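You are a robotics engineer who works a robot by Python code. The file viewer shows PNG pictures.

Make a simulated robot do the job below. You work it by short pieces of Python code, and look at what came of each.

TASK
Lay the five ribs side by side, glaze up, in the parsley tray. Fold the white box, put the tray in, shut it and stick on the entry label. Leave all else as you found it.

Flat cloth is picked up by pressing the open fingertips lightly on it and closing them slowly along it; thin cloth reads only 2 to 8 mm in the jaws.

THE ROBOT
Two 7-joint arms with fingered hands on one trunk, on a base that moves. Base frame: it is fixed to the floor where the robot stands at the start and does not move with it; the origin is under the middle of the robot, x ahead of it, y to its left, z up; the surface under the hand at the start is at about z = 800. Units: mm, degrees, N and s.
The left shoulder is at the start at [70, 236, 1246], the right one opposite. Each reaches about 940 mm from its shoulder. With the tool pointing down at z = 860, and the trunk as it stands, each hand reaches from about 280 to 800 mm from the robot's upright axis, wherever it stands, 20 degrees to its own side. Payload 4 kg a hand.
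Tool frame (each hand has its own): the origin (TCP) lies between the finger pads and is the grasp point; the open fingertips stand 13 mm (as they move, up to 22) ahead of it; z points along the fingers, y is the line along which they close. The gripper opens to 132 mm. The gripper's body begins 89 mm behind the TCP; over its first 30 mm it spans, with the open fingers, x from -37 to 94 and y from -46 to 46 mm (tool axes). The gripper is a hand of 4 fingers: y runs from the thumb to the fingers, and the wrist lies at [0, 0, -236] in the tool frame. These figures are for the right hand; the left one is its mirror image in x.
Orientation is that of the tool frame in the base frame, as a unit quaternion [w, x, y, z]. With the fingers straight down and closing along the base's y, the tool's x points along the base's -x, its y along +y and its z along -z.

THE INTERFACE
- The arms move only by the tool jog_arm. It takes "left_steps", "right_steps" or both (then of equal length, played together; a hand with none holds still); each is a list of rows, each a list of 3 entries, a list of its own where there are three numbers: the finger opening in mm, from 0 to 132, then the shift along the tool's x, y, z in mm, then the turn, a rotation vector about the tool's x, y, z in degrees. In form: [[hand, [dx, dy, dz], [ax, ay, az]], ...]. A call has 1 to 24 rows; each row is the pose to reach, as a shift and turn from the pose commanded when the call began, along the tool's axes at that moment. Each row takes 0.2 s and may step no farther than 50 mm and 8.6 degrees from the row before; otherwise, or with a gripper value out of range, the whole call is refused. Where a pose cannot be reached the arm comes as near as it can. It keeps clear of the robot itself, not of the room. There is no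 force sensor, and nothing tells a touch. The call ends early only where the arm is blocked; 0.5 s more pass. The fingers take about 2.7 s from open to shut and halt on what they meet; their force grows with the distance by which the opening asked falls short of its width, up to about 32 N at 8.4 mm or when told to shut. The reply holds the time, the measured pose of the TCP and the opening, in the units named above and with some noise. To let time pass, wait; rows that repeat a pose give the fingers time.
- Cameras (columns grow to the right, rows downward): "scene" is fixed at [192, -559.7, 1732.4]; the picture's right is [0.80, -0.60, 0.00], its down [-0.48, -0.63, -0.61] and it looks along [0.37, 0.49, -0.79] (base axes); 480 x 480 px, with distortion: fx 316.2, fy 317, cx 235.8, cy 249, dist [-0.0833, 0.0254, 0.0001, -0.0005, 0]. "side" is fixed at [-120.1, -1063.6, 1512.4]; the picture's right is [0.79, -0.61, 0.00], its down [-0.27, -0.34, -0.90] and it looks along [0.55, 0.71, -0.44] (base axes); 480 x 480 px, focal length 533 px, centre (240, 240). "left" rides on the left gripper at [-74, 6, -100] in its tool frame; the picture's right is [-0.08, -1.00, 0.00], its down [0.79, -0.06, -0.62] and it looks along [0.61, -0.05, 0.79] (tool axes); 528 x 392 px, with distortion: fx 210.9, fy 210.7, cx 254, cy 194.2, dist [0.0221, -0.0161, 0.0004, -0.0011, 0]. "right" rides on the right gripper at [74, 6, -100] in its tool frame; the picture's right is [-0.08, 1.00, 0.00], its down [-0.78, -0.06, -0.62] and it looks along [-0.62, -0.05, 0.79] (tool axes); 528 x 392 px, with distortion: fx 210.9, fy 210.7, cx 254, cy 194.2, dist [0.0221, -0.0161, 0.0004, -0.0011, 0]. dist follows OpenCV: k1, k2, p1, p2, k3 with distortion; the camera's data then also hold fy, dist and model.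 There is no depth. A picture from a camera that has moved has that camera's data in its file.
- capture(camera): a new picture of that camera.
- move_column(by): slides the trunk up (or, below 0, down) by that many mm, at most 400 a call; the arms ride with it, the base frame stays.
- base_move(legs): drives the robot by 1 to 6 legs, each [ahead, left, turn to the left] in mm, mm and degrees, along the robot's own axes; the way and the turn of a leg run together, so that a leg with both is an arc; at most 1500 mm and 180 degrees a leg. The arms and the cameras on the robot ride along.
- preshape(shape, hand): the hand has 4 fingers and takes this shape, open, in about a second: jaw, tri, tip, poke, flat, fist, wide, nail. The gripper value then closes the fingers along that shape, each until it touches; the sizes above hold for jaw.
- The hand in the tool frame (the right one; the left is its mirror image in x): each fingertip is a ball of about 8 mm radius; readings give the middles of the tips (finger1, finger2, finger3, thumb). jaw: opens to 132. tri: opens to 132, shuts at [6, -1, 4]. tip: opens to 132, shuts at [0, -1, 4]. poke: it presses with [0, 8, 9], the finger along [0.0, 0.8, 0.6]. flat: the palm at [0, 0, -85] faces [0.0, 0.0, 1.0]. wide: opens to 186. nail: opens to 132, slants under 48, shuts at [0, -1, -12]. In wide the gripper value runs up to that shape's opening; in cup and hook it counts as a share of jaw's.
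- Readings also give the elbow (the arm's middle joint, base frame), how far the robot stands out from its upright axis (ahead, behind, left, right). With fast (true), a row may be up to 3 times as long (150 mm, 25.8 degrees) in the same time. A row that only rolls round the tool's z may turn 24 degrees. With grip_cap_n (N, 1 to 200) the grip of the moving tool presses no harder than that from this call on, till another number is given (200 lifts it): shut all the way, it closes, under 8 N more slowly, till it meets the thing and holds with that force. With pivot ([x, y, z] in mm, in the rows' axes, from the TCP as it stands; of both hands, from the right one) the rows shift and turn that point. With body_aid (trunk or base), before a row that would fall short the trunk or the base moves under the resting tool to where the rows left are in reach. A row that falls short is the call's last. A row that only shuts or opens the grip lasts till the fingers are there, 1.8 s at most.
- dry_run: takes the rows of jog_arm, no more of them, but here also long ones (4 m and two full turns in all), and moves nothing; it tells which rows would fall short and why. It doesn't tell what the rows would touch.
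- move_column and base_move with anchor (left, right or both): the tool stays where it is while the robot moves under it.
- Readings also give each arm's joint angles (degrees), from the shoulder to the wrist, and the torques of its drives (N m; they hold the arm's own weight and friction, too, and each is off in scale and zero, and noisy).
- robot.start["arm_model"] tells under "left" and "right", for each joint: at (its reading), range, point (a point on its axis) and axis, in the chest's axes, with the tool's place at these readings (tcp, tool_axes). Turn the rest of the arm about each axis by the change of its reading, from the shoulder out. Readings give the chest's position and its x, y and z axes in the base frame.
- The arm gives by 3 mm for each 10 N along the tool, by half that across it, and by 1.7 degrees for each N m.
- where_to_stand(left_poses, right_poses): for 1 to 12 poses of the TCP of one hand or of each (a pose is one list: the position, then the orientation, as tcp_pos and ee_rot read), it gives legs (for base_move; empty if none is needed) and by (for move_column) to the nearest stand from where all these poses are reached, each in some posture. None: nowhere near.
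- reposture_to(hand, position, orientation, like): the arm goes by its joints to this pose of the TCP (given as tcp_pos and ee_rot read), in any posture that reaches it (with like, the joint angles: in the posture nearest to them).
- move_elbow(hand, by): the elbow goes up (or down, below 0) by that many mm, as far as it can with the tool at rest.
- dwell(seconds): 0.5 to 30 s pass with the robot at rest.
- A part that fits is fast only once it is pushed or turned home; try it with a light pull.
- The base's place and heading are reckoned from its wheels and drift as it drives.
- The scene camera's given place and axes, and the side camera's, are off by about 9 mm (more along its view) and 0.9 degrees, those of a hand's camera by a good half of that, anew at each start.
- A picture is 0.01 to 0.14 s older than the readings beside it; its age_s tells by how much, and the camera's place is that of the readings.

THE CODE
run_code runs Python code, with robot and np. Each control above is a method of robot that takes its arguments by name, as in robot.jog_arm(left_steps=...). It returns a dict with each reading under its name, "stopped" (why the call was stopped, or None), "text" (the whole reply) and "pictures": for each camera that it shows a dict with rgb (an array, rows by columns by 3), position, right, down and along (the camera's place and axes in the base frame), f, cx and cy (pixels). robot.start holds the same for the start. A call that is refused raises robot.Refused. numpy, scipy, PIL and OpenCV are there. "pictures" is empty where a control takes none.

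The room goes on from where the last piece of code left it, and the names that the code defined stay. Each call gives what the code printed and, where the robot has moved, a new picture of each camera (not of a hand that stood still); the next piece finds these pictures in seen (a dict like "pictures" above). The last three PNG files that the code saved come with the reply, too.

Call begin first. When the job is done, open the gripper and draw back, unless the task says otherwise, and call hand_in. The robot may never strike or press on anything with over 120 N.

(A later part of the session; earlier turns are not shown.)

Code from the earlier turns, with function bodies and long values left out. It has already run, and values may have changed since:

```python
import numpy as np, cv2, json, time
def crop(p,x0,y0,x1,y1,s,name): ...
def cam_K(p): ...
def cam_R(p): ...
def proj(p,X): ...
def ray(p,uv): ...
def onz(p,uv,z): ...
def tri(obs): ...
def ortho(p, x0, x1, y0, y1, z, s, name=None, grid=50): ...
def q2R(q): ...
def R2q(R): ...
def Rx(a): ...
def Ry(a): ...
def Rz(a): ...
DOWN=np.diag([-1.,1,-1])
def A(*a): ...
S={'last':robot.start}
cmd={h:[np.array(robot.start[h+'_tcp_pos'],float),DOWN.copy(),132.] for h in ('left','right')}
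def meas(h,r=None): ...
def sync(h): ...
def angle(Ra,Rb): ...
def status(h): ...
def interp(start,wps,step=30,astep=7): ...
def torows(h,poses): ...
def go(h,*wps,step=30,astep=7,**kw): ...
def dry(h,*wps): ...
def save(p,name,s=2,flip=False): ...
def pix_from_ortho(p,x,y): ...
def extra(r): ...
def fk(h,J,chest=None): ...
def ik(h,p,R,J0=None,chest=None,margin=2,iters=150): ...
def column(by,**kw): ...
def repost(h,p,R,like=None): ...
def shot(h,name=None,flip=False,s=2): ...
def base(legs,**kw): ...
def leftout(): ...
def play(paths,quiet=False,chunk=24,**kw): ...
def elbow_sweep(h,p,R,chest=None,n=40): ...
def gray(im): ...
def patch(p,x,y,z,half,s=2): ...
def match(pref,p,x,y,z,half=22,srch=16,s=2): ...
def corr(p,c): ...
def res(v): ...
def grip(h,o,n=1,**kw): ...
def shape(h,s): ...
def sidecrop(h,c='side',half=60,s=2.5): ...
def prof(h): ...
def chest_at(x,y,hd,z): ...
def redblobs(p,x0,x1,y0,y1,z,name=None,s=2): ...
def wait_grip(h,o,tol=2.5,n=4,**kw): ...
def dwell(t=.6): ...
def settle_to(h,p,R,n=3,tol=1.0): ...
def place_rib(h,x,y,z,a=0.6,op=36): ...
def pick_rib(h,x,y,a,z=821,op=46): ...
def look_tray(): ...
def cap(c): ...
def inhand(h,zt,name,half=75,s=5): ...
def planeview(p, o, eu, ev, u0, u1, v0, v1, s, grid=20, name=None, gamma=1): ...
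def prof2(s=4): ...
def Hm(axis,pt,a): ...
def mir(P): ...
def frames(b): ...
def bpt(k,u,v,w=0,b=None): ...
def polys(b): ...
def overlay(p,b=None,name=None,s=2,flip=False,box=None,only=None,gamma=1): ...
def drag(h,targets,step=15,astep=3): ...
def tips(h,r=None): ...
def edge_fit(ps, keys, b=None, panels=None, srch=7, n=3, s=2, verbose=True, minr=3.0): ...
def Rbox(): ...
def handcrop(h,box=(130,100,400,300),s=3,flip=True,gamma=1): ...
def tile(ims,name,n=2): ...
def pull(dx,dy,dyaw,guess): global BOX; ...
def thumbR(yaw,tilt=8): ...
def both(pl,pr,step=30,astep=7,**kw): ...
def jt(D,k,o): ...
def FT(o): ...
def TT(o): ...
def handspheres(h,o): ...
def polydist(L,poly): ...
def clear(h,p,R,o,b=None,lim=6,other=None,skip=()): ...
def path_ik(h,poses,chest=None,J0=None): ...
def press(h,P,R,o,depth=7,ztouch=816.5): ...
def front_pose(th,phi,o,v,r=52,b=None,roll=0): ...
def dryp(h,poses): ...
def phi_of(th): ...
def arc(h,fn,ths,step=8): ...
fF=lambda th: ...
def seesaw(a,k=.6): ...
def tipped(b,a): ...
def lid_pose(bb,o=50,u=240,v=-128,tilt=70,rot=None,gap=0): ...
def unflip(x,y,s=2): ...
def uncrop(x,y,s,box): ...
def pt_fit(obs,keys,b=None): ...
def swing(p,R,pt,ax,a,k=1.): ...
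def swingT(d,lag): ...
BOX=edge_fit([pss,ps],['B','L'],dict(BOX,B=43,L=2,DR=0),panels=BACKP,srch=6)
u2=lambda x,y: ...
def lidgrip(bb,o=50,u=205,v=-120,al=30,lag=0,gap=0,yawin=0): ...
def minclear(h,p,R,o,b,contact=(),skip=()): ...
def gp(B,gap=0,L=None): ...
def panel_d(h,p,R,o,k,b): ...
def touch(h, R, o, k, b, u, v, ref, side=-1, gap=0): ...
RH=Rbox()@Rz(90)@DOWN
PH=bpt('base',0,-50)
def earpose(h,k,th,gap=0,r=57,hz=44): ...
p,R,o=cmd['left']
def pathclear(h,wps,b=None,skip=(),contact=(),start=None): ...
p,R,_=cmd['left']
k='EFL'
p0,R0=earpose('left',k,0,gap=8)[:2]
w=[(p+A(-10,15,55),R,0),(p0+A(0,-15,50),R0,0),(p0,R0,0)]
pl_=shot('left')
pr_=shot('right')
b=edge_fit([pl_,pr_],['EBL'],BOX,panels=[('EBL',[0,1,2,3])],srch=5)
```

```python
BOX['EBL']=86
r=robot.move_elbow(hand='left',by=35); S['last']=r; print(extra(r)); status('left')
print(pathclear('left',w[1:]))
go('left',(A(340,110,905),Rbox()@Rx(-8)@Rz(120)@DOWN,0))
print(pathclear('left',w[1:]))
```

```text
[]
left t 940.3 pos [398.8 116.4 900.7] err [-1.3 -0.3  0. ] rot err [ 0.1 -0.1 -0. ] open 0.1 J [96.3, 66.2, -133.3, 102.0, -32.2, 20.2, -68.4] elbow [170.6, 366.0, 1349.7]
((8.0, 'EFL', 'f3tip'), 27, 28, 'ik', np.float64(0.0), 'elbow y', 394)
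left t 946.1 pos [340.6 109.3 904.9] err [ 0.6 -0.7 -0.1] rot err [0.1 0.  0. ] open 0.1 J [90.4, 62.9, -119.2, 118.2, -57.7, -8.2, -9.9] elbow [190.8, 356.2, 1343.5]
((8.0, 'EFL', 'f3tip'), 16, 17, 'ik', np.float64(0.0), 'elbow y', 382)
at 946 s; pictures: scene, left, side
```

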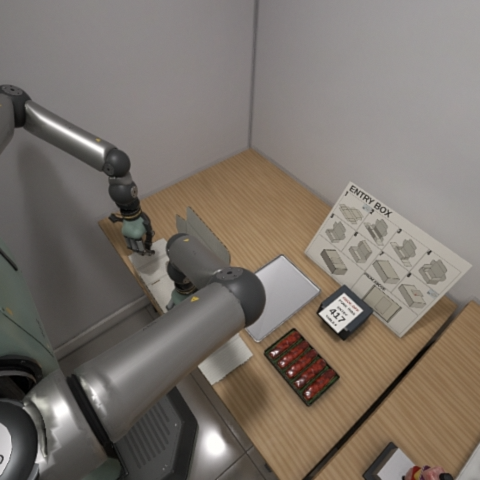

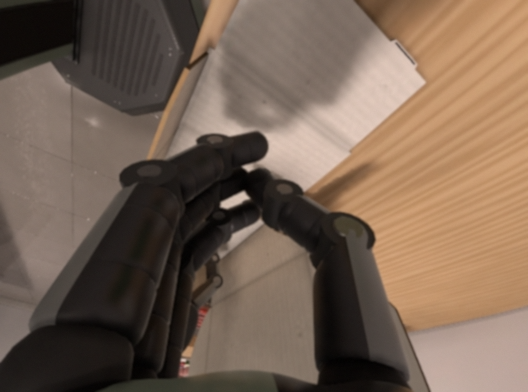

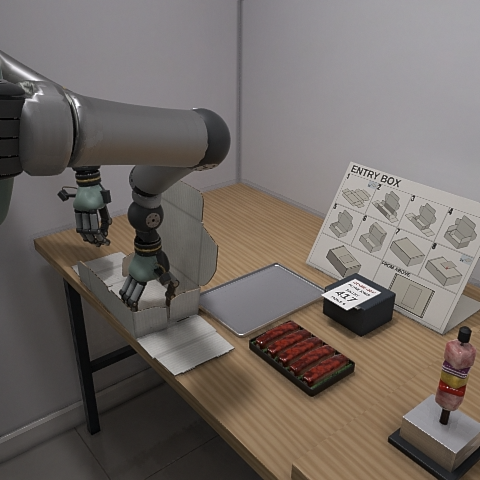

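```python
def earposeF(h,k,th,gap=0,r=57,hz=44):
    sv=1; su=-1; bb=dict(BOX); bb[k]=th
    yaw=np.interp(th,[0,128],[20,100]); tilt=np.interp(th,[0,40,100],[-5,2,18]); lean=np.interp(th,[0,60],[-5,0])
    R=Rbox()@Ry(lean)@Rx(-sv*tilt)@Rz(180-yaw)@DOWN
    p,n,L=touch(h,R,0,k,bb,su*(79.5+hz),sv*(120.5+r),FT(0)+A(23,0,0),gap=gap); return p,R,n,L,bb
p0,R0=earposeF('left',k,0,gap=8)[:2]
w=[(p0+A(0,-15,52),R0,0),(p0,R0,0)]
print(pathclear('left',w)); print([(earposeF('left',k,t)[2],earposeF('left',k,t)[3].round()) for t in (0,30,60,90,128)])
go('left',*w,step=20)
go('left',*[earposeF('left',k,t)[:2] for t in list(range(0,121,10))+[130]],step=12); dwell()
go('left',*[earposeF('left',k,t,gap=g)[:2] for t,g in ((110,0),(95,0),(85,3),(80,14))],step=12,quiet=True)
p,R,_=cmd['left']
go('left',(p+A(0,5,60),R,0),(A(370,120,920),Rbox()@Rx(-12)@Rz(90)@DOWN,80)); dwell()
pl_=shot('left'); pr_=shot('right'); pd=cap('side')
b=edge_fit([pl_,pr_,pd],['EBL','EFL','B','F'],dict(BOX,EFL=86,B=83),panels=[('EBL',[0,1,2,3]),('EFL',[0,1,2,3]),('DL',[1,2,3,4,5]),('F',[1])],srch=5)
tile([overlay(pl_,b,flip=True),overlay(pr_,b,flip=True)],'a.png',1);overlay(pd,b,name='c.png',s=4,box=(60,160,300,400))
```

```text
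((8.0, 'EFL', 'f3tip'), 16, 17, 'ik', np.float64(0.001), 'elbow y', 364)
[('f3tip', array([-123.,  177.,  -10.])), ('f3tip', array([-123.,  177.,  -10.])), ('f3tip', array([-123.,  178.,  -10.])), ('f3tip', array([-123.,  177.,  -10.])), ('f3mid', array([-144.,  157.,  -11.]))]
left t 953.6 pos [246.9 128.  852.4] err [-1.2  1.1  0.2] rot err [ 0.5 -0.5 -0.3] open 0.1 J [78.5, 61.0, -124.5, 129.1, -58.1, -38.4, 40.6] elbow [190.2, 351.5, 1305.0]
left t 963.5 pos [350.6  46.1 844.3] err [-0.7 -0.9  0. ] rot err [-0.1 -0.   0. ] open 0.1 J [80.7, 55.4, -121.6, 108.9, -40.0, -4.7, -54.1] elbow [222.6, 330.5, 1311.5]
left t 970.9 pos [369.6 120.2 920.1] err [-0.4  0.2  0.1] rot err [-0.  -0.3 -0.1] open 79.2 J [92.0, 64.2, -118.1, 112.9, -56.6, -0.9, -45.3] elbow [184.1, 357.7, 1347.6]
{'EBL': 87.2, 'EFL': 84.3, 'B': 81.9, 'F': 90.6} 120 inl 63
at 972 s; pictures: scene, right, left, side, a.png, c.png
```

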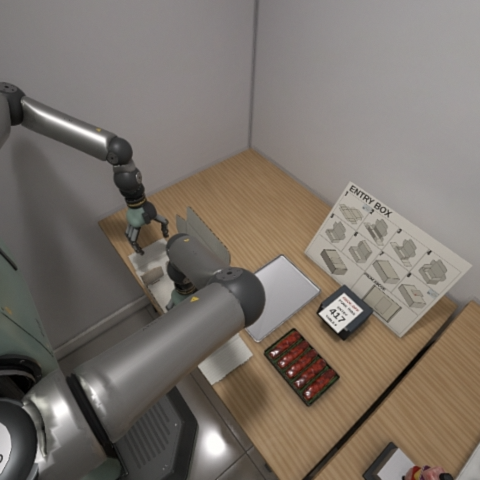

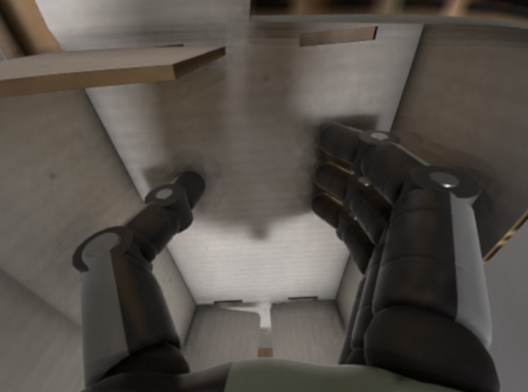

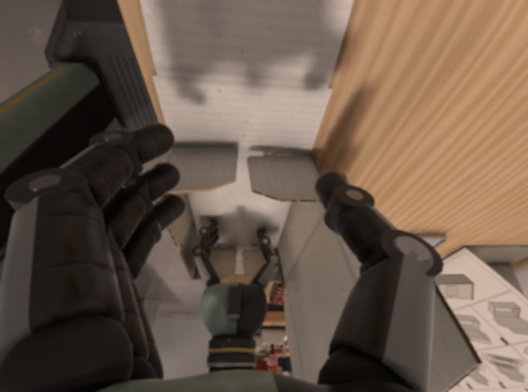

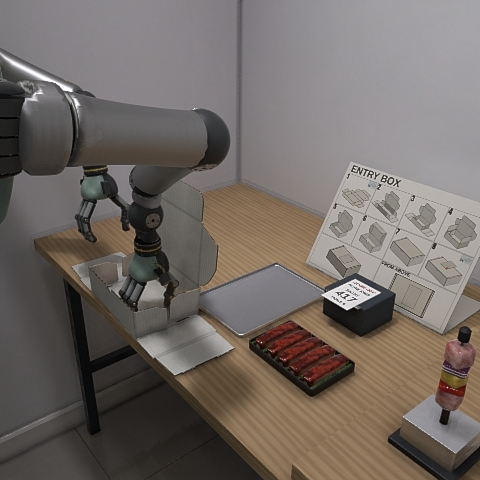

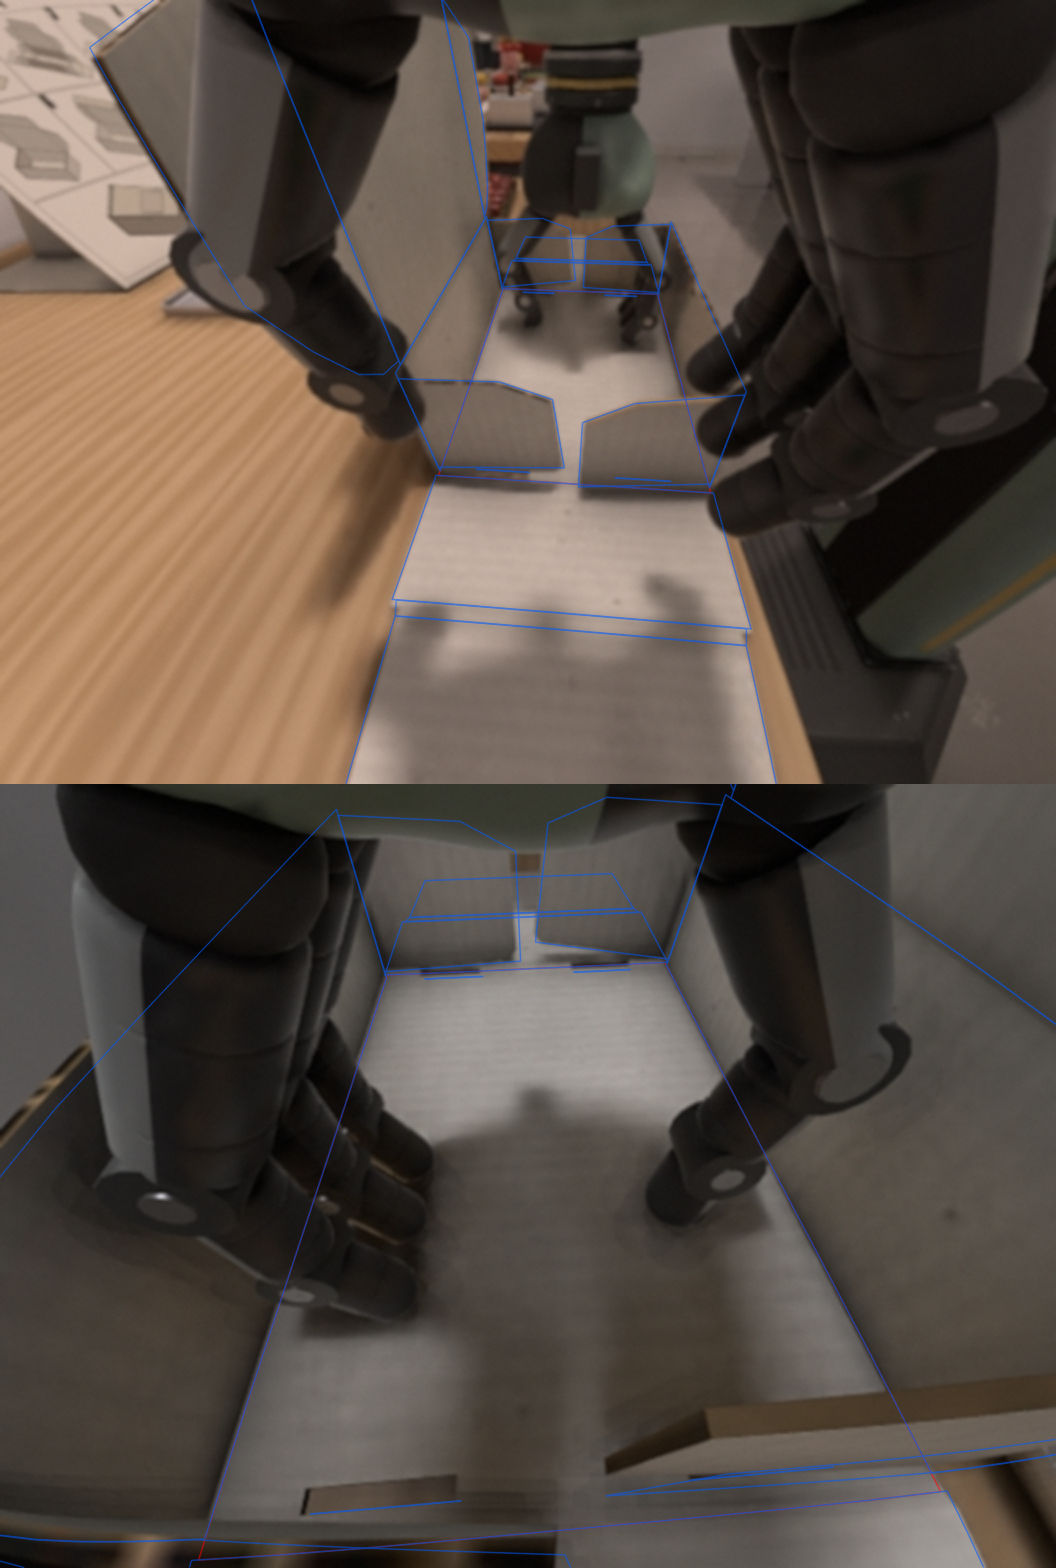

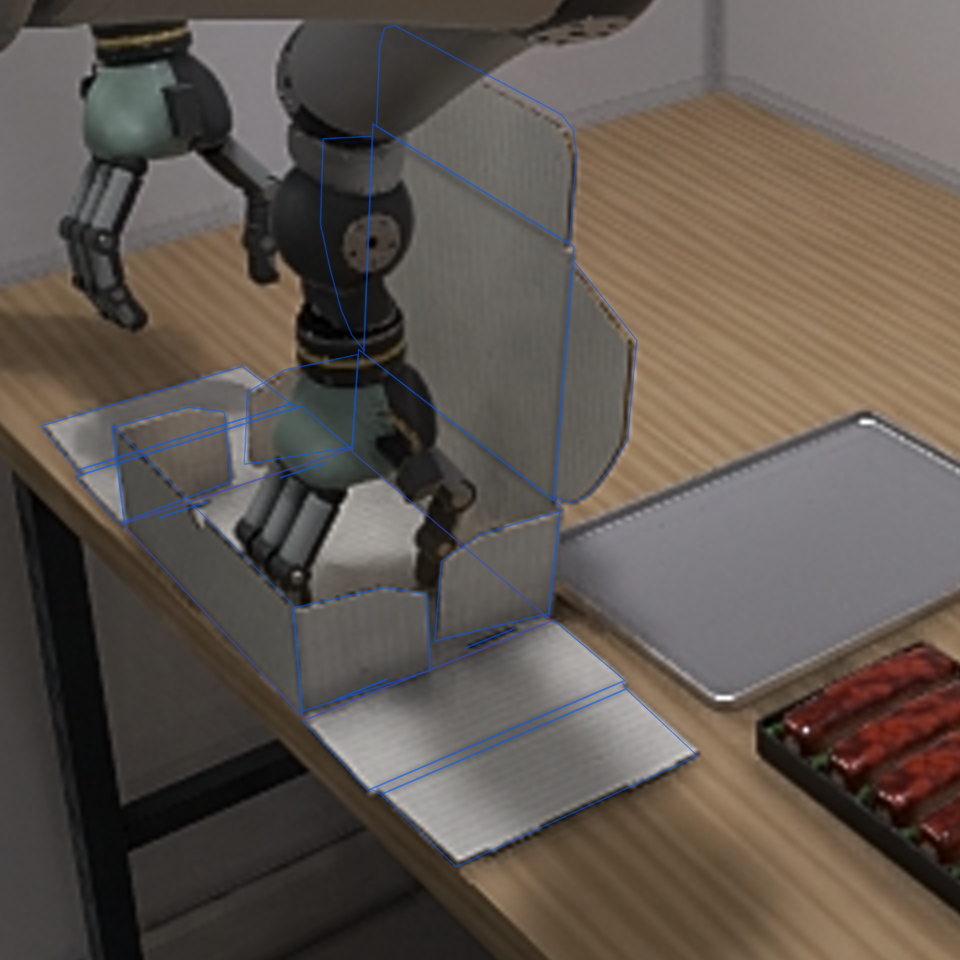

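```python
BOX.update(EBL=87.2,EFL=84.3,B=82.3,F=90.6)
p,R,o=cmd['right']
go('right',(p+A(0,0,20),R,70),(p+A(0,0,90),R,50),quiet=True)
Rg=Rbox()@Rz(90)@DOWN
Pw=bpt('F',-79.5-55,-48,-1); print(Pw)
Pg=Pw+A(0,0,5)
w=[(Pg+A(0,0,45),Rg,30),(Pg,Rg,30)]
print(pathclear('right',w))
go('right',w[0],quiet=True); wait_grip('right',30); settle_to('right',*w[0][:2]); 
off=cmd['right'][0]-w[0][0]; print(off)
go('right',(Pg+off,Rg,30),step=12)
r=grip('right',0,4,grip_cap_n=8); print(r['right_opening']); r=dwell(); status('right')
pr_=shot('right'); overlay(pr_,name='a.png',flip=True)
```

```text
[ 279.91360897 -116.67940789  857.0074561 ]
((13.7, 'F', 'f3tip'), 13, 14, 'ik', np.float64(0.001), 'elbow y', -364)
[ 2.35266153  0.28942106 -0.14210536]
right t 980.0 pos [ 281.5 -117.4  860.9] err [-0.8 -1.  -1. ] rot err [-0.2  0.  -0. ] open 29.2 J [80.8, -2.9, -115.8, 100.6, -66.6, -13.8, 13.7] elbow [347.9, -364.2, 1292.1]
0.3
right t 982.5 pos [ 281.6 -117.3  861. ] err [-0.7 -0.9 -0.9] rot err [-0.1 -0.1 -0. ] open 0.0 J [80.8, -2.9, -115.8, 100.6, -66.6, -13.8, 13.7] elbow [345.8, -366.9, 1292.1]
at 983 s; pictures: scene, right, side, a.png
```

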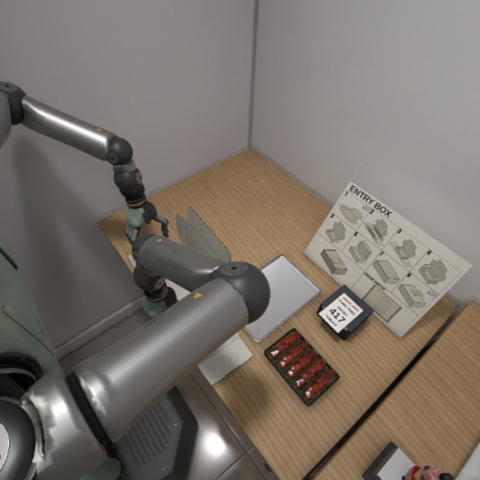

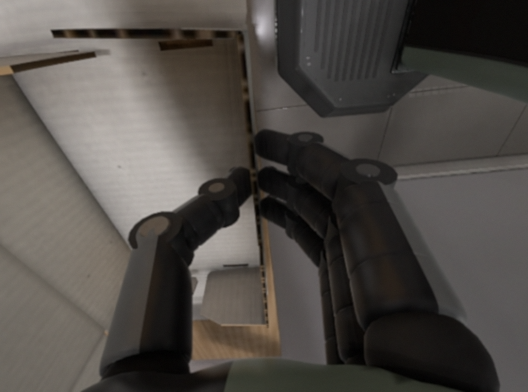

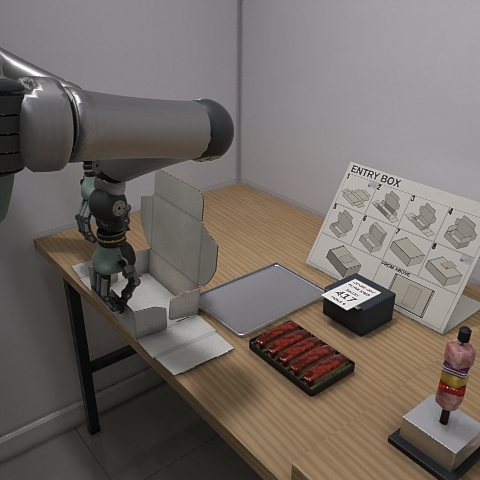

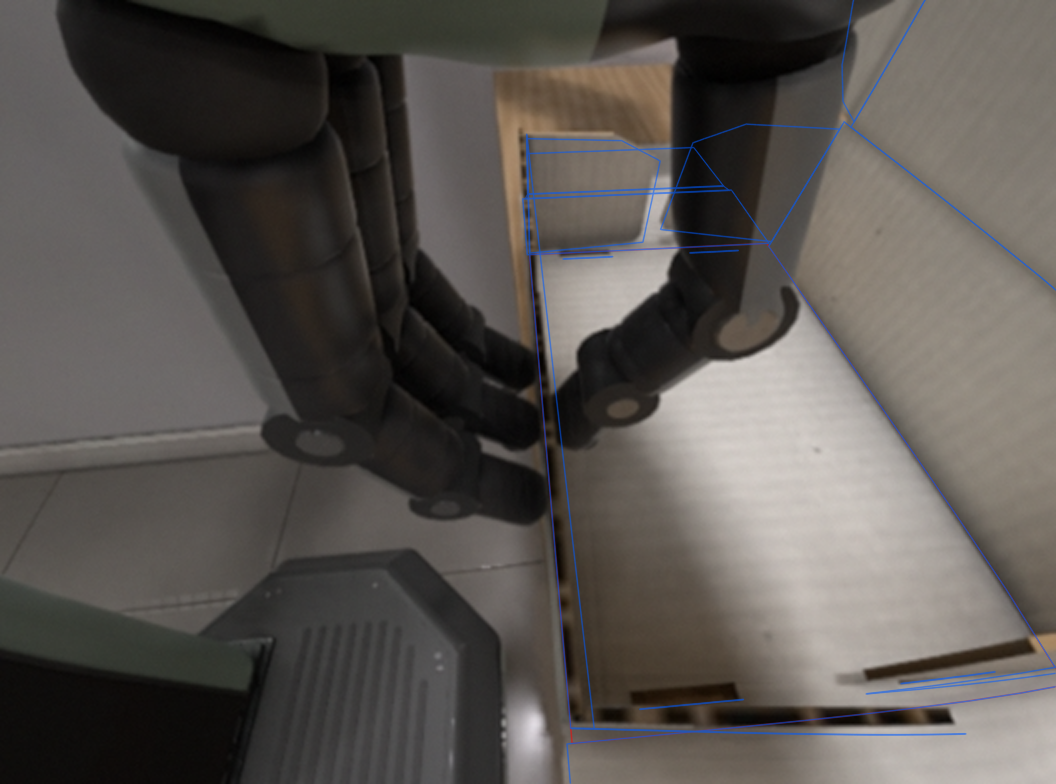

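```python
p,R,o=cmd['right']
go('right',(p+A(0,-90,1),Rz(1.6)@R,0),(p+A(-34,-90,1),Rz(1.6)@R,0),step=10)
dwell(); wait_grip('right',30)
p,R,o=cmd['right']
go('right',(p+A(0,0,55),R,30),(A(320,-330,930),Rbox()@Rx(12)@Rz(90)@DOWN,70),quiet=True)
go('left',(A(325,50,925),Rbox()@Rx(-12)@Rz(90)@DOWN,80)); dwell()
BOX.update(x=BOX['x']-34,y=BOX['y']-88,yaw=0.8)
pl_=shot('left'); pr_=shot('right'); pd=cap('side'); ps=cap('scene')
b=edge_fit([pl_,pr_,pd,ps],['x','y','yaw','B','F'],BOX,panels=[('IL',[1,2,3]),('IR',[1,2,3]),('SL',[1,3]),('SR',[1,3]),('EBL',[1,2,3]),('EFL',[1,2,3]),('EBR',[1,2,3]),('EFR',[1,2,3]),('DL',[1,2,3,4,5]),('DR',[1,2,3,4,5]),('F',[1])],srch=6)
tile([overlay(pl_,b,flip=True),overlay(pr_,b,flip=True)],'a.png',1);overlay(pd,b,name='c.png',s=4,box=(60,170,300,410))
```

```text
right t 985.6 pos [ 246.5 -207.3  862.9] err [-1.8 -0.9  0. ] rot err [0. 0. 0.] open 0.0 J [82.0, 9.5, -120.0, 117.2, -65.1, -21.1, 14.5] elbow [350.2, -442.6, 1296.2]
left t 993.1 pos [323.2  48.1 924.5] err [-1.8 -1.9 -0.5] rot err [ 0.1 -0.2  0. ] open 79.2 J [90.2, 59.9, -117.3, 124.7, -56.4, -9.1, -31.5] elbow [203.6, 346.6, 1347.6]
{'x': 325.2, 'y': -159.2, 'yaw': -0.8, 'B': 82.0, 'F': 90.3} 550 inl 314
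at 994 s; pictures: scene, right, left, side, a.png, c.png
```

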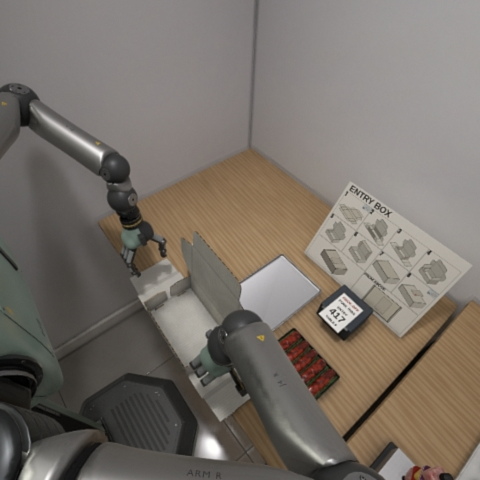

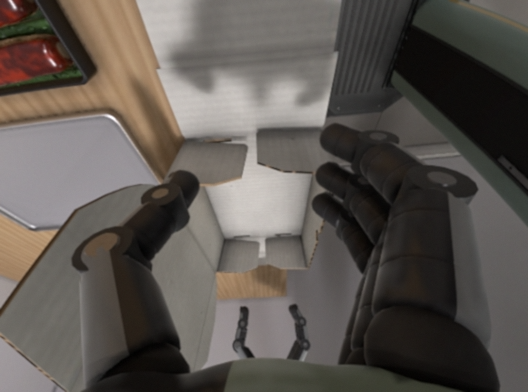

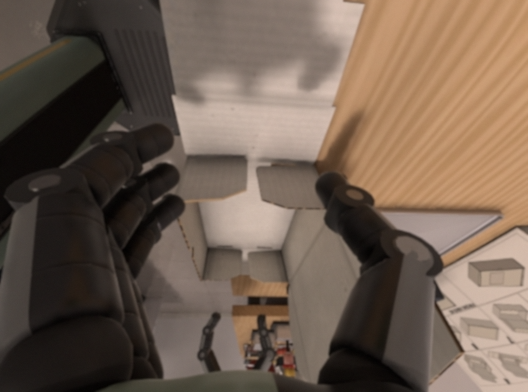

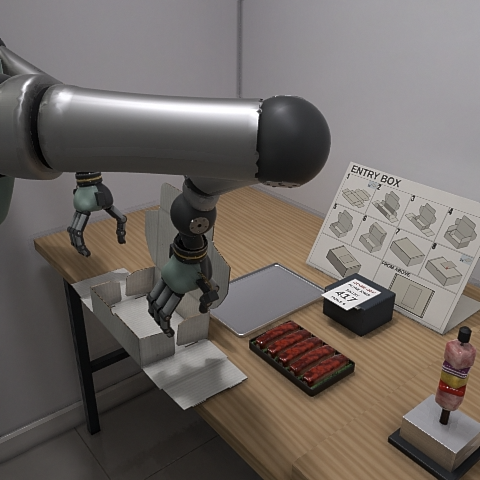

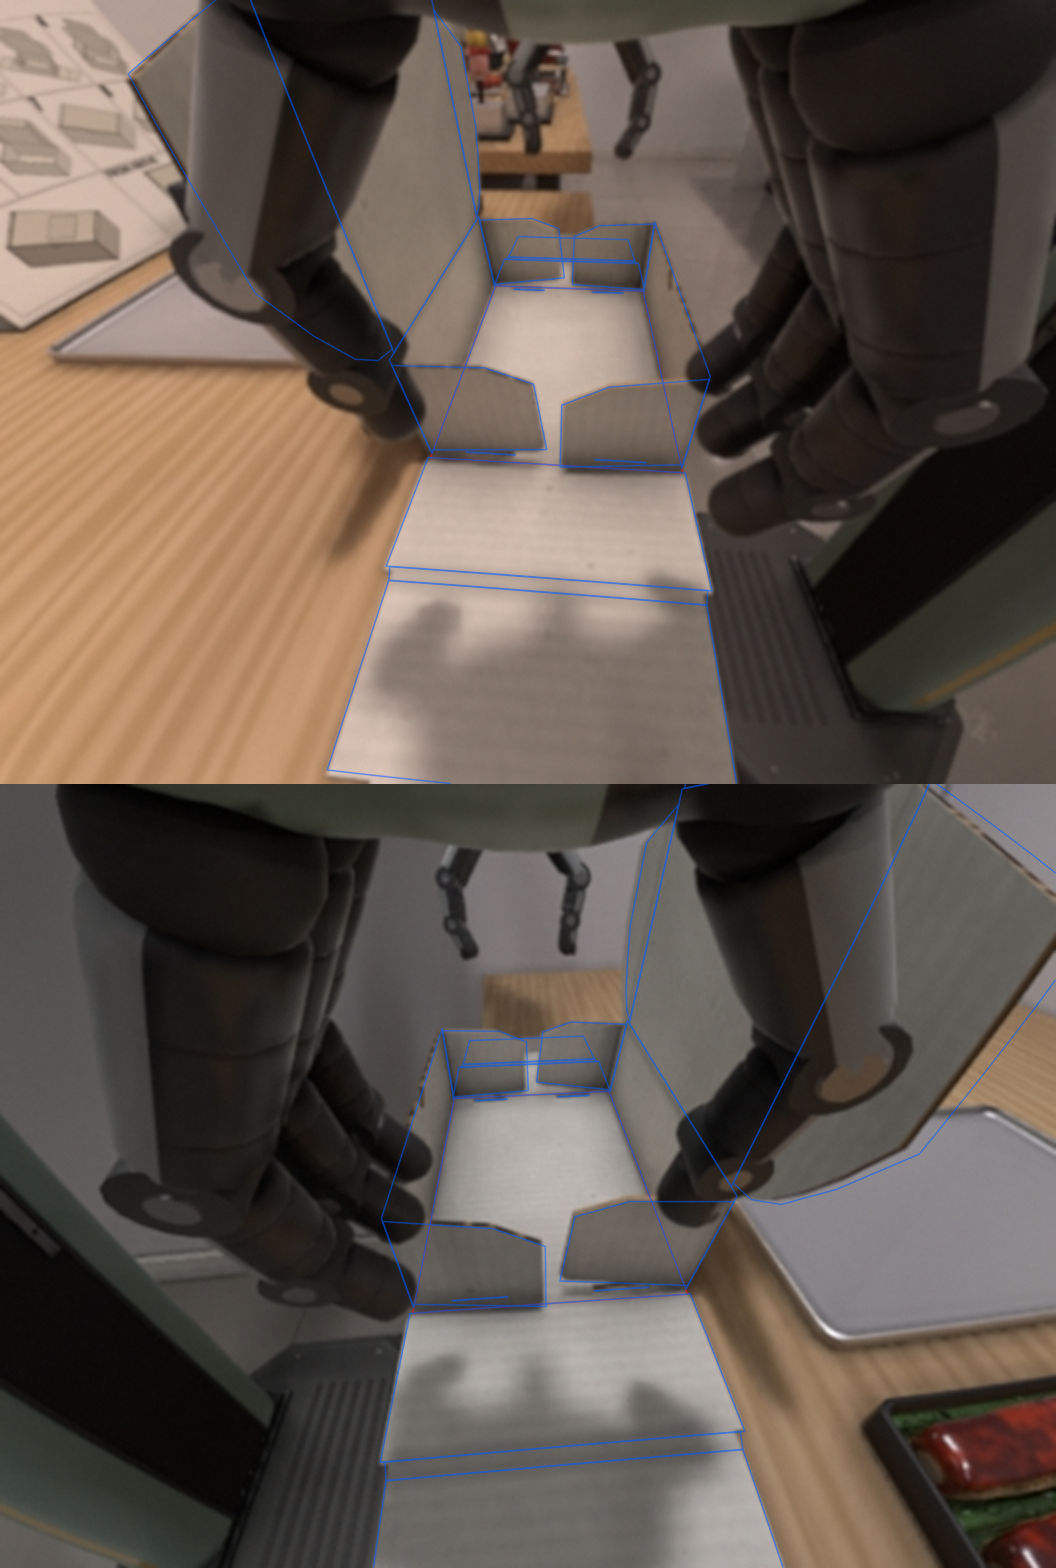

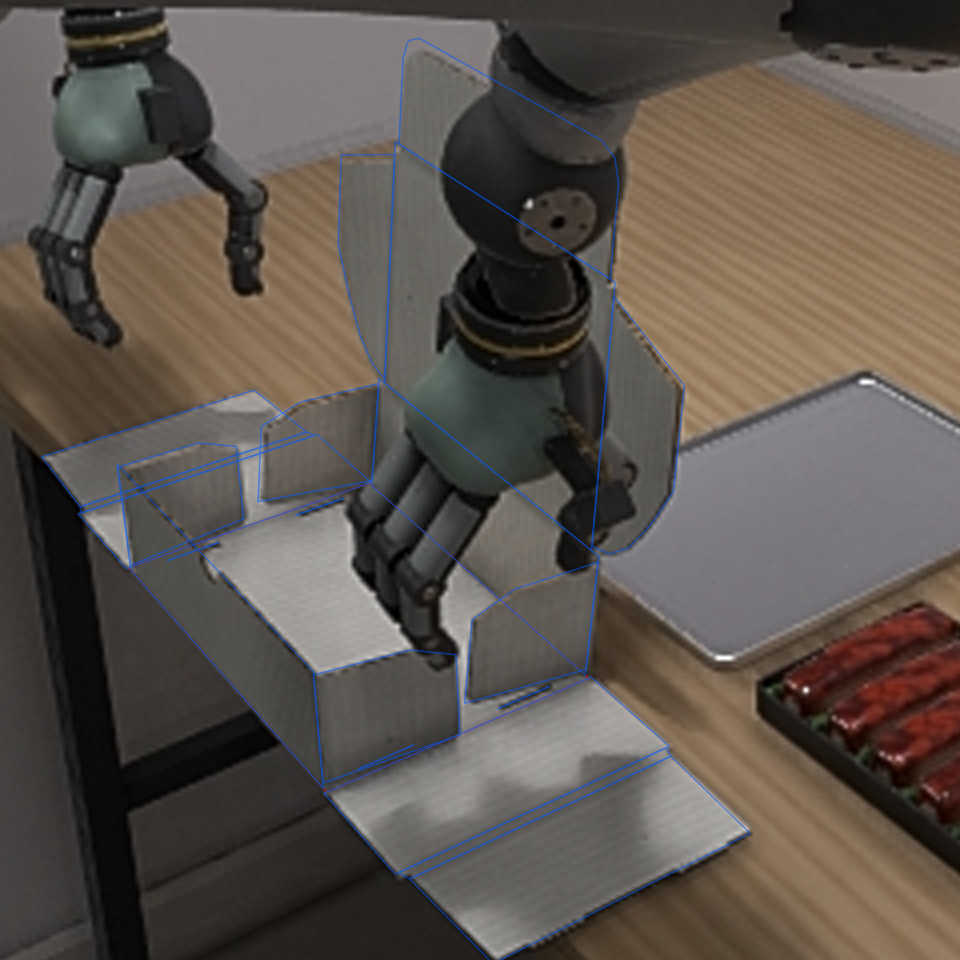

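```python
BOX.update(b)
RHl=Rbox()@Rz(90)@DOWN; PHl=bpt('base',10,55); PHl[2]=816.5
print(clear('left',PHl,RHl,60,lim=12))
w=[(PHl+A(0,60,115),RHl,60),(PHl+A(0,0,80),RHl,60)]
print(pathclear('left',w))
go('left',*w,quiet=True); press('left',PHl,RHl,60,depth=8)
def sideR(sv,phi,psi=0):
    return Rbox()@Rz(sv*psi)@Rx(-sv*phi)@(DOWN if sv<0 else Rz(180)@DOWN)
def liftpose(sv,a,o=62,gap=0,u=None,r=133,phi=None,psi=None,bend=None):
    s='L' if sv>0 else 'R'; bend=np.interp(a,[0,22,90],[0,9,12]) if bend is None else bend
    bb=dict(BOX); bb['S'+s]=a; bb['P'+s]=bend; bb['I'+s]=bend*.9
    u=np.interp(a,[8,50],[U0[sv],-10]) if u is None else u
    c=bpt('I'+s,u,sv*(124+r),-2-8.7-gap,bb)
    phi=np.interp(a,[0,90],[58,70]) if phi is None else phi; psi=np.interp(a,[5,50],[PS0[sv],0]) if psi is None else psi
    R=sideR(sv,phi,psi); return c-R@TT(o),R,o,bb
U0={-1:-60,1:-66}; PS0={-1:15,1:25}
for a,g in ((0,4),(0,0),(5,0),(10,0),(20,0),(40,0),(60,0),(75,0),(88,0)):
    p,R,o,bb=liftpose(-1,a,gap=g); J,e,pts=ik('right',p,R)
    print(a,p.round(),clear('right',p,R,o,bb,lim=8,other=cmd['left']),round(e,2),J.round(),pts[3].round())
```

```text
{'base': ('f1tip', 1.7), 'B': ('thmid', 8.2), 'table': ('f1tip', 3.8)}
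((17.6, 'L', 'thmid'), 16, 17, 'ik', np.float64(0.001), 'elbow y', 336)
press left [ 336.  -102.4  816.4] dJ1 -6.3 elbow [338.4, 143.6, 1269.7]
0 [ 267. -398.  824.] {'IR': ('thdist', -2.4)} 0.0 [  49.   72. -119.  103.    9.   25.   35.] [  99. -734. 1258.]
0 [ 267. -398.  828.] {'IR': ('thdist', -6.4)} 0.0 [  50.   73. -119.  103.    9.   25.   35.] [  98. -735. 1261.]
5 [ 267. -399.  844.] {'IR': ('thdist', -3.1)} 0.0 [  52.   75. -120.  106.    8.   26.   35.] [  92. -740. 1272.]
10 [ 269. -398.  859.] {'IR': ('thtip', 0.0)} 0.0 [  55.   76. -120.  107.    5.   27.   35.] [  89. -743. 1281.]
20 [ 279. -390.  890.] {'IR': ('thtip', -0.0)} 0.0 [  59.   78. -118.  110.   -2.   29.   34.] [  87. -746. 1293.]
40 [ 301. -365.  932.] {'IR': ('thtip', -0.0)} 0.0 [  64.   76. -113.  110.  -11.   34.   35.] [ 102. -743. 1297.]
60 [ 313. -328.  961.] {'IR': ('thtip', 0.0)} 0.0 [  65.   73. -109.  112.  -13.   34.   38.] [ 120. -736. 1292.]
75 [ 313. -295.  973.] {'IR': ('thtip', -0.0)} 0.0 [  63.   71. -107.  114.  -11.   31.   40.] [ 131. -730. 1284.]
88 [ 314. -265.  975.] {'IR': ('thtip', -0.0)} 0.0 [  60.   68. -106.  115.   -9.   29.   41.] [ 143. -722. 1270.]
at 1002 s; pictures: scene, left, side
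```

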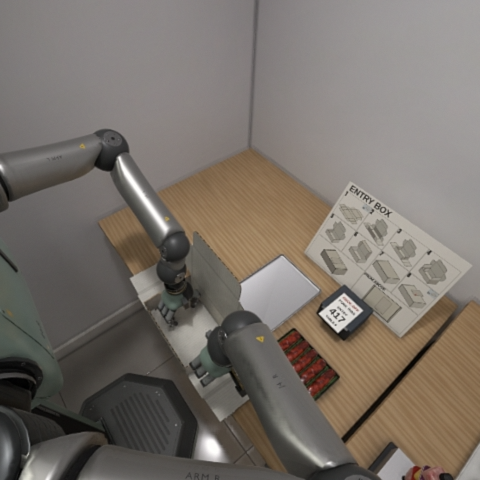

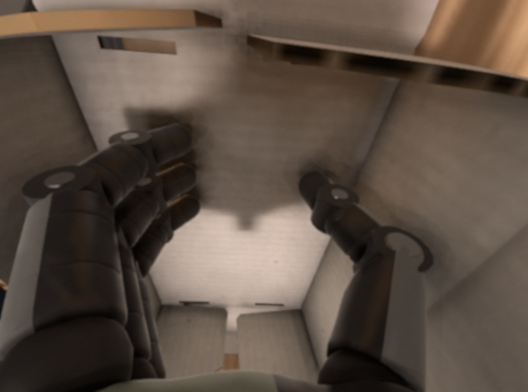

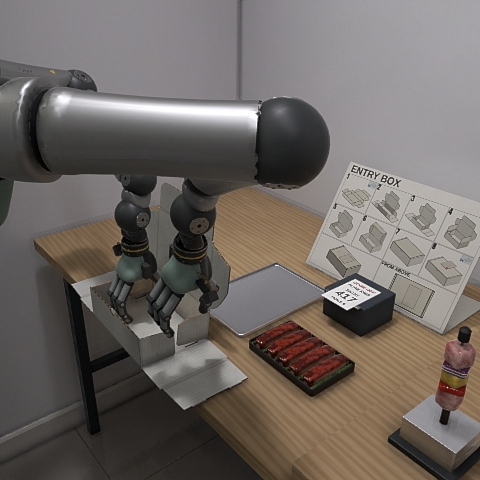

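```python
def liftpose(sv,a,o=62,gap=0,u=None,r=135,phi=None,psi=None,bend=None):
    s='L' if sv>0 else 'R'; bend=np.interp(a,[0,22,90],[0,7,9]) if bend is None else bend
    bb=dict(BOX); bb['S'+s]=a; bb['P'+s]=bend; bb['I'+s]=bend*.9
    u=np.interp(a,[8,50],[U0[sv],-8]) if u is None else u
    c=bpt('I'+s,u,sv*(124+r),-2-8.7-gap,bb)
    phi=np.interp(a,[0,90],[68,78]) if phi is None else phi; psi=np.interp(a,[5,50],[PS0[sv],0]) if psi is None else psi
    R=sideR(sv,phi,psi); return c-R@TT(o),R,o,bb
def dist_o(d): 
    os_=np.arange(0,133.); return float(np.interp(d,[np.linalg.norm(FT(o)-TT(o)) for o in os_],os_))
def rollpose(sv,rho,o=None,u=-8,out=0,S_=90):
    s='L' if sv>0 else 'R'; bb=dict(BOX); bb['S'+s]=S_; bb['P'+s]=rho/2; bb['I'+s]=rho/2
    r=np.interp(rho,[0,120,180],[54,54,46]); zT=np.interp(rho,[0,45,90,110,135,160,180],[54,58,50,45,40,35,31])
    Tp=bpt('S'+s,u,sv*(124+zT),-10.7-out,bb); Fp=bpt('I'+s,u,sv*(204+r),-10,bb)
    d=Rbox().T@(Fp-Tp); oo=dist_o(np.linalg.norm(d)); o=oo if o is None else o
    phi=np.degrees(np.arctan2(d[2],-sv*d[1])); R=sideR(sv,phi)
    return Tp-R@TT(o),R,o,bb,round(oo),round(phi)
for a,g in ((0,7),(0,0),(10,0),(40,0),(88,0)):
    p,R,o,bb=liftpose(-1,a,gap=g); J,e,pts=ik('right',p,R)
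    print(a,p.round(),clear('right',p,R,o,bb,lim=8,other=cmd['left']),round(e,2),J.round(),pts[3].round())
for rho in (0,20,45,70,90,110,135,160,180):
    p,R,o,bb,oo,phi=rollpose(-1,rho); J,e,pts=ik('right',p,R)
    print(rho,oo,phi,p.round(),clear('right',p,R,o,bb,lim=6,other=cmd['left']),round(e,2),J.round(),pts[3].round())
p0,R0,o,_=liftpose(-1,0,gap=7)
dryp('right',[(p0+A(-10,-45,70),R0),(p0+A(-10,-45,0),R0),(p0,R0)]+[liftpose(-1,a)[:2] for a in (10,30,60,88)]+[rollpose(-1,r)[:2] for r in (0,45,90,135,180)])
```

```text
0 [ 265. -406.  823.] {'IR': ('thdist', 4.4)} 0.0 [  39.   69. -113.   93.   19.   39.   38.] [  95. -726. 1233.]
0 [ 265. -406.  830.] {'IR': ('thdist', -2.3)} 0.0 [  41.   70. -114.   95.   19.   39.   38.] [  93. -729. 1238.]
10 [ 267. -406.  861.] {'IR': ('thtip', 0.0)} 0.0 [  46.   73. -116.   99.   15.   40.   37.] [  89. -737. 1259.]
40 [ 302. -375.  932.] {'IR': ('thtip', 0.0)} 0.0 [  56.   75. -110.  103.   -3.   46.   36.] [ 103. -739. 1280.]
88 [ 316. -276.  978.] {'IR': ('thtip', 0.0)} 0.0 [  54.   67. -103.  110.   -3.   39.   41.] [ 136. -721. 1257.]
0 62 89 [ 315. -297.  897.] {'EFR': ('thtip', -3.4), 'SR': ('thtip', 0.0), 'IR': ('f3tip', -1.1)} 0.0 [ 33.  56. -89.  85.  -0.  60.  34.] [ 129. -682. 1171.]
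20 63 75 [ 316. -287.  899.] {'EFR': ('thtip', -3.4), 'SR': ('thtip', 0.0), 'IR': ('f2tip', -1.1)} 0.0 [  47.   61. -102.   98.   -3.   41.   35.] [ 147. -701. 1220.]
45 62 56 [ 316. -274.  896.] {'EFR': ('thtip', -3.1), 'SR': ('thtip', 0.0), 'IR': ('f1tip', -1.1)} 0.0 [  61.   62. -108.  111.  -15.   17.   39.] [ 168. -705. 1255.]
70 64 41 [ 316. -264.  885.] {'EFR': ('thtip', -3.4), 'SR': ('thtip', 0.0), 'IR': ('f1tip', -1.0)} 0.0 [  68.   57. -110.  116.  -27.   -1.   47.] [ 203. -687. 1266.]
90 62 29 [ 316. -260.  875.] {'EFR': ('thtip', -3.4), 'SR': ('thtip', 0.0), 'IR': ('f1tip', -1.0)} 0.0 [  72.   49. -110.  118.  -38.  -12.   57.] [ 242. -656. 1269.]
110 57 18 [ 316. -259.  862.] {'EFR': ('thtip', -3.4), 'SR': ('thtip', 0.0), 'IR': ('f1tip', -0.9)} 0.0 [  74.   40. -111.  116.  -48.  -18.   67.] [ 278. -615. 1270.]
135 44 6 [ 316. -263.  849.] {'EFR': ('thtip', -3.4), 'SR': ('thtip', 0.0), 'IR': ('f1tip', -0.7)} 0.0 [  76.   29. -112.  112.  -61.  -21.   80.] [ 314. -555. 1269.]
160 26 -4 [ 316. -271.  839.] {'EFR': ('thtip', -3.4), 'SR': ('thtip', 0.0), 'IR': ('f2tip', -0.5)} 0.0 [  76.   21. -114.  107.  -70.  -21.   87.] [ 331. -507. 1265.]
180 10 -8 [ 316. -279.  835.] {'EFR': ('thtip', -3.4), 'EBR': ('f3tip', 4.1), 'SR': ('thtip', 0.0), 'IR': ('f1tip', -0.2)} 0.0 [  76.   18. -114.  105.  -74.  -20.   90.] [ 335. -490. 1263.]
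every row is in reach
at 1002 s; pictures: scene, side
```

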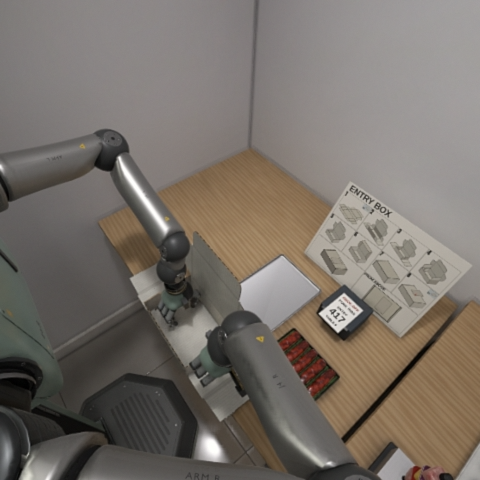

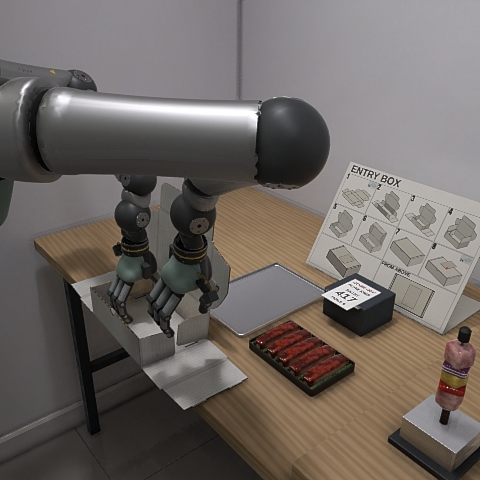

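```python
w=[(A(290,-420,930),sideR(-1,45,8),62),(p0+A(-12,-45,70),R0,62),(p0+A(-12,-45,0),R0,62),(p0,R0,62)]
print(pathclear('right',w))
go('right',*w[:3],step=25); go('right',w[3],step=12); dwell()
go('right',*[liftpose(-1,a)[:3] for a in (0,4,8,12,16,20)],step=10); dwell()
pr_=shot('right'); pd=cap('side'); bb=liftpose(-1,20)[3]
overlay(pr_,bb,name='a.png');overlay(pd,bb,name='c.png',s=4,box=(60,190,300,430))
```

```text
((4.4, 'IR', 'thdist'), 44, 45, 'ik', np.float64(0.0), 'elbow y', -654)
right t 1007.4 pos [ 251.9 -453.5  825.2] err [-1.1 -2.6  1.8] rot err [-0.  -0.2  0.2] open 61.1 J [42.6, 70.5, -121.4, 88.6, 26.6, 45.1, 41.6] elbow [91.2, -731.3, 1245.8]
right t 1008.8 pos [ 264.8 -406.3  823.8] err [-0.2 -0.4  0.4] rot err [-0.  -0.2  0.2] open 61.1 J [43.5, 67.6, -120.3, 92.4, 23.8, 38.8, 40.2] elbow [104.6, -723.1, 1235.5]
right t 1012.8 pos [ 277.6 -400.6  890. ] err [-1.1 -1.1  0.2] rot err [ 0.  -0.4 -0.3] open 61.9 J [53.2, 74.6, -119.6, 101.3, 11.2, 41.9, 37.0] elbow [97.0, -738.0, 1276.9]
at 1013 s; pictures: scene, right, side, a.png, c.png
```

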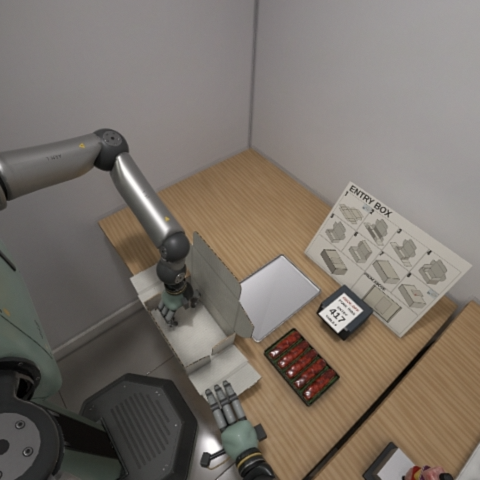

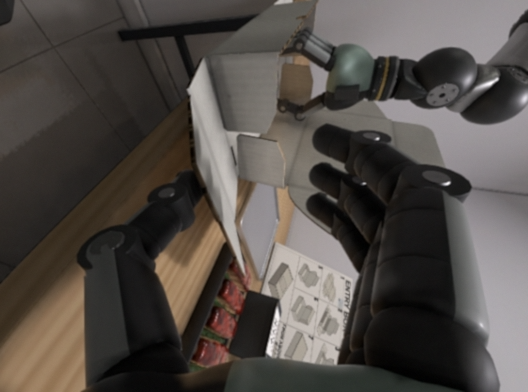

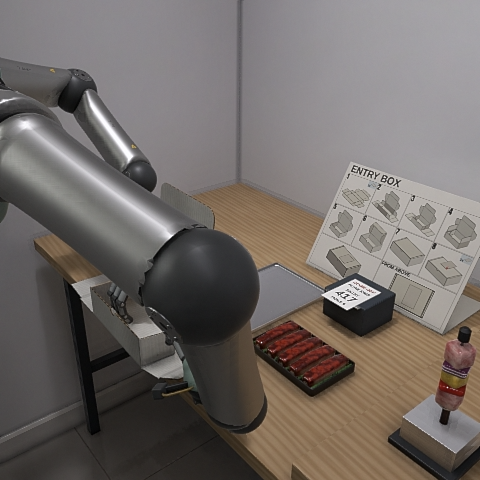

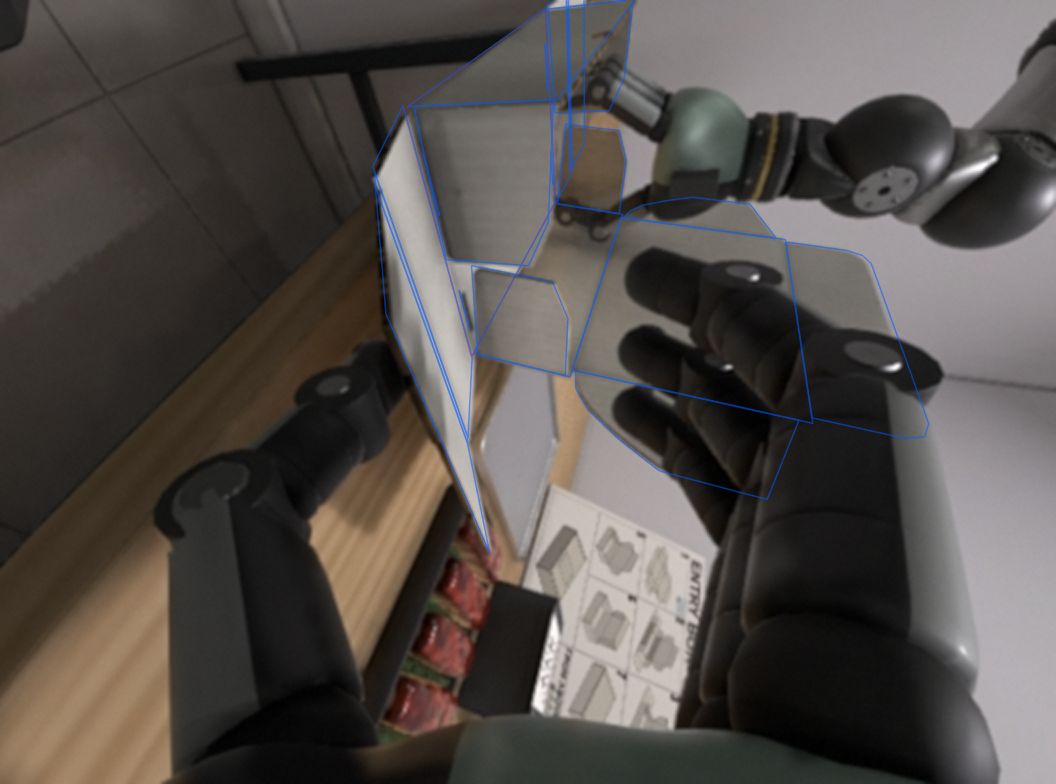

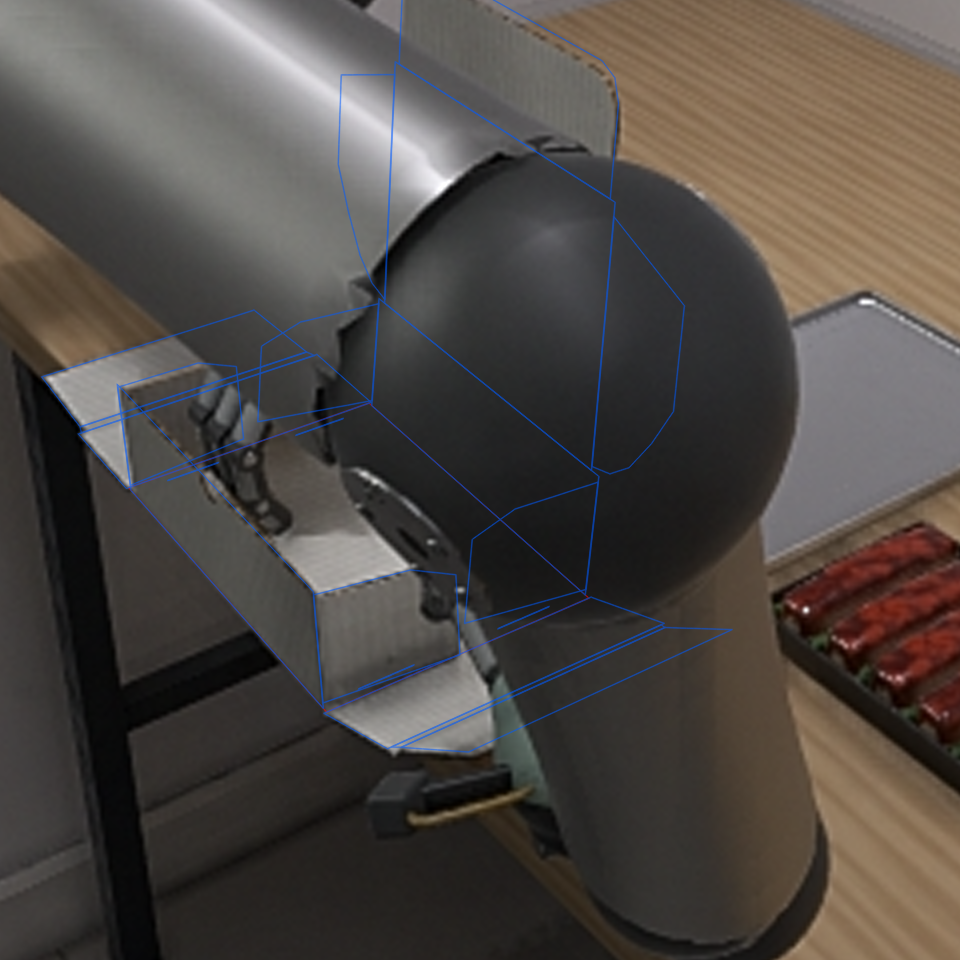

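```python
go('right',*[liftpose(-1,a)[:3] for a in list(range(25,86,5))+[89]],step=12); dwell()
pr_=shot('right'); pl_=shot('left'); ps=cap('scene'); bb=liftpose(-1,89)[3]; bb['EFR']=89
bx=(110,220,310,420)
tile([overlay(pr_,bb),overlay(pl_,bb,flip=True)],'a.png',1);overlay(ps,bb,name='c.png',s=5,box=bx)
```

```text
right t 1017.8 pos [ 314.3 -274.7  979. ] err [-1.4 -1.3  0.7] rot err [-0.1  0.1  0.1] open 61.8 J [63.4, 66.2, -115.4, 110.3, 3.3, 38.1, 43.1] elbow [151.7, -719.9, 1270.6]
at 1018 s; pictures: scene, right, side, a.png, c.png
```

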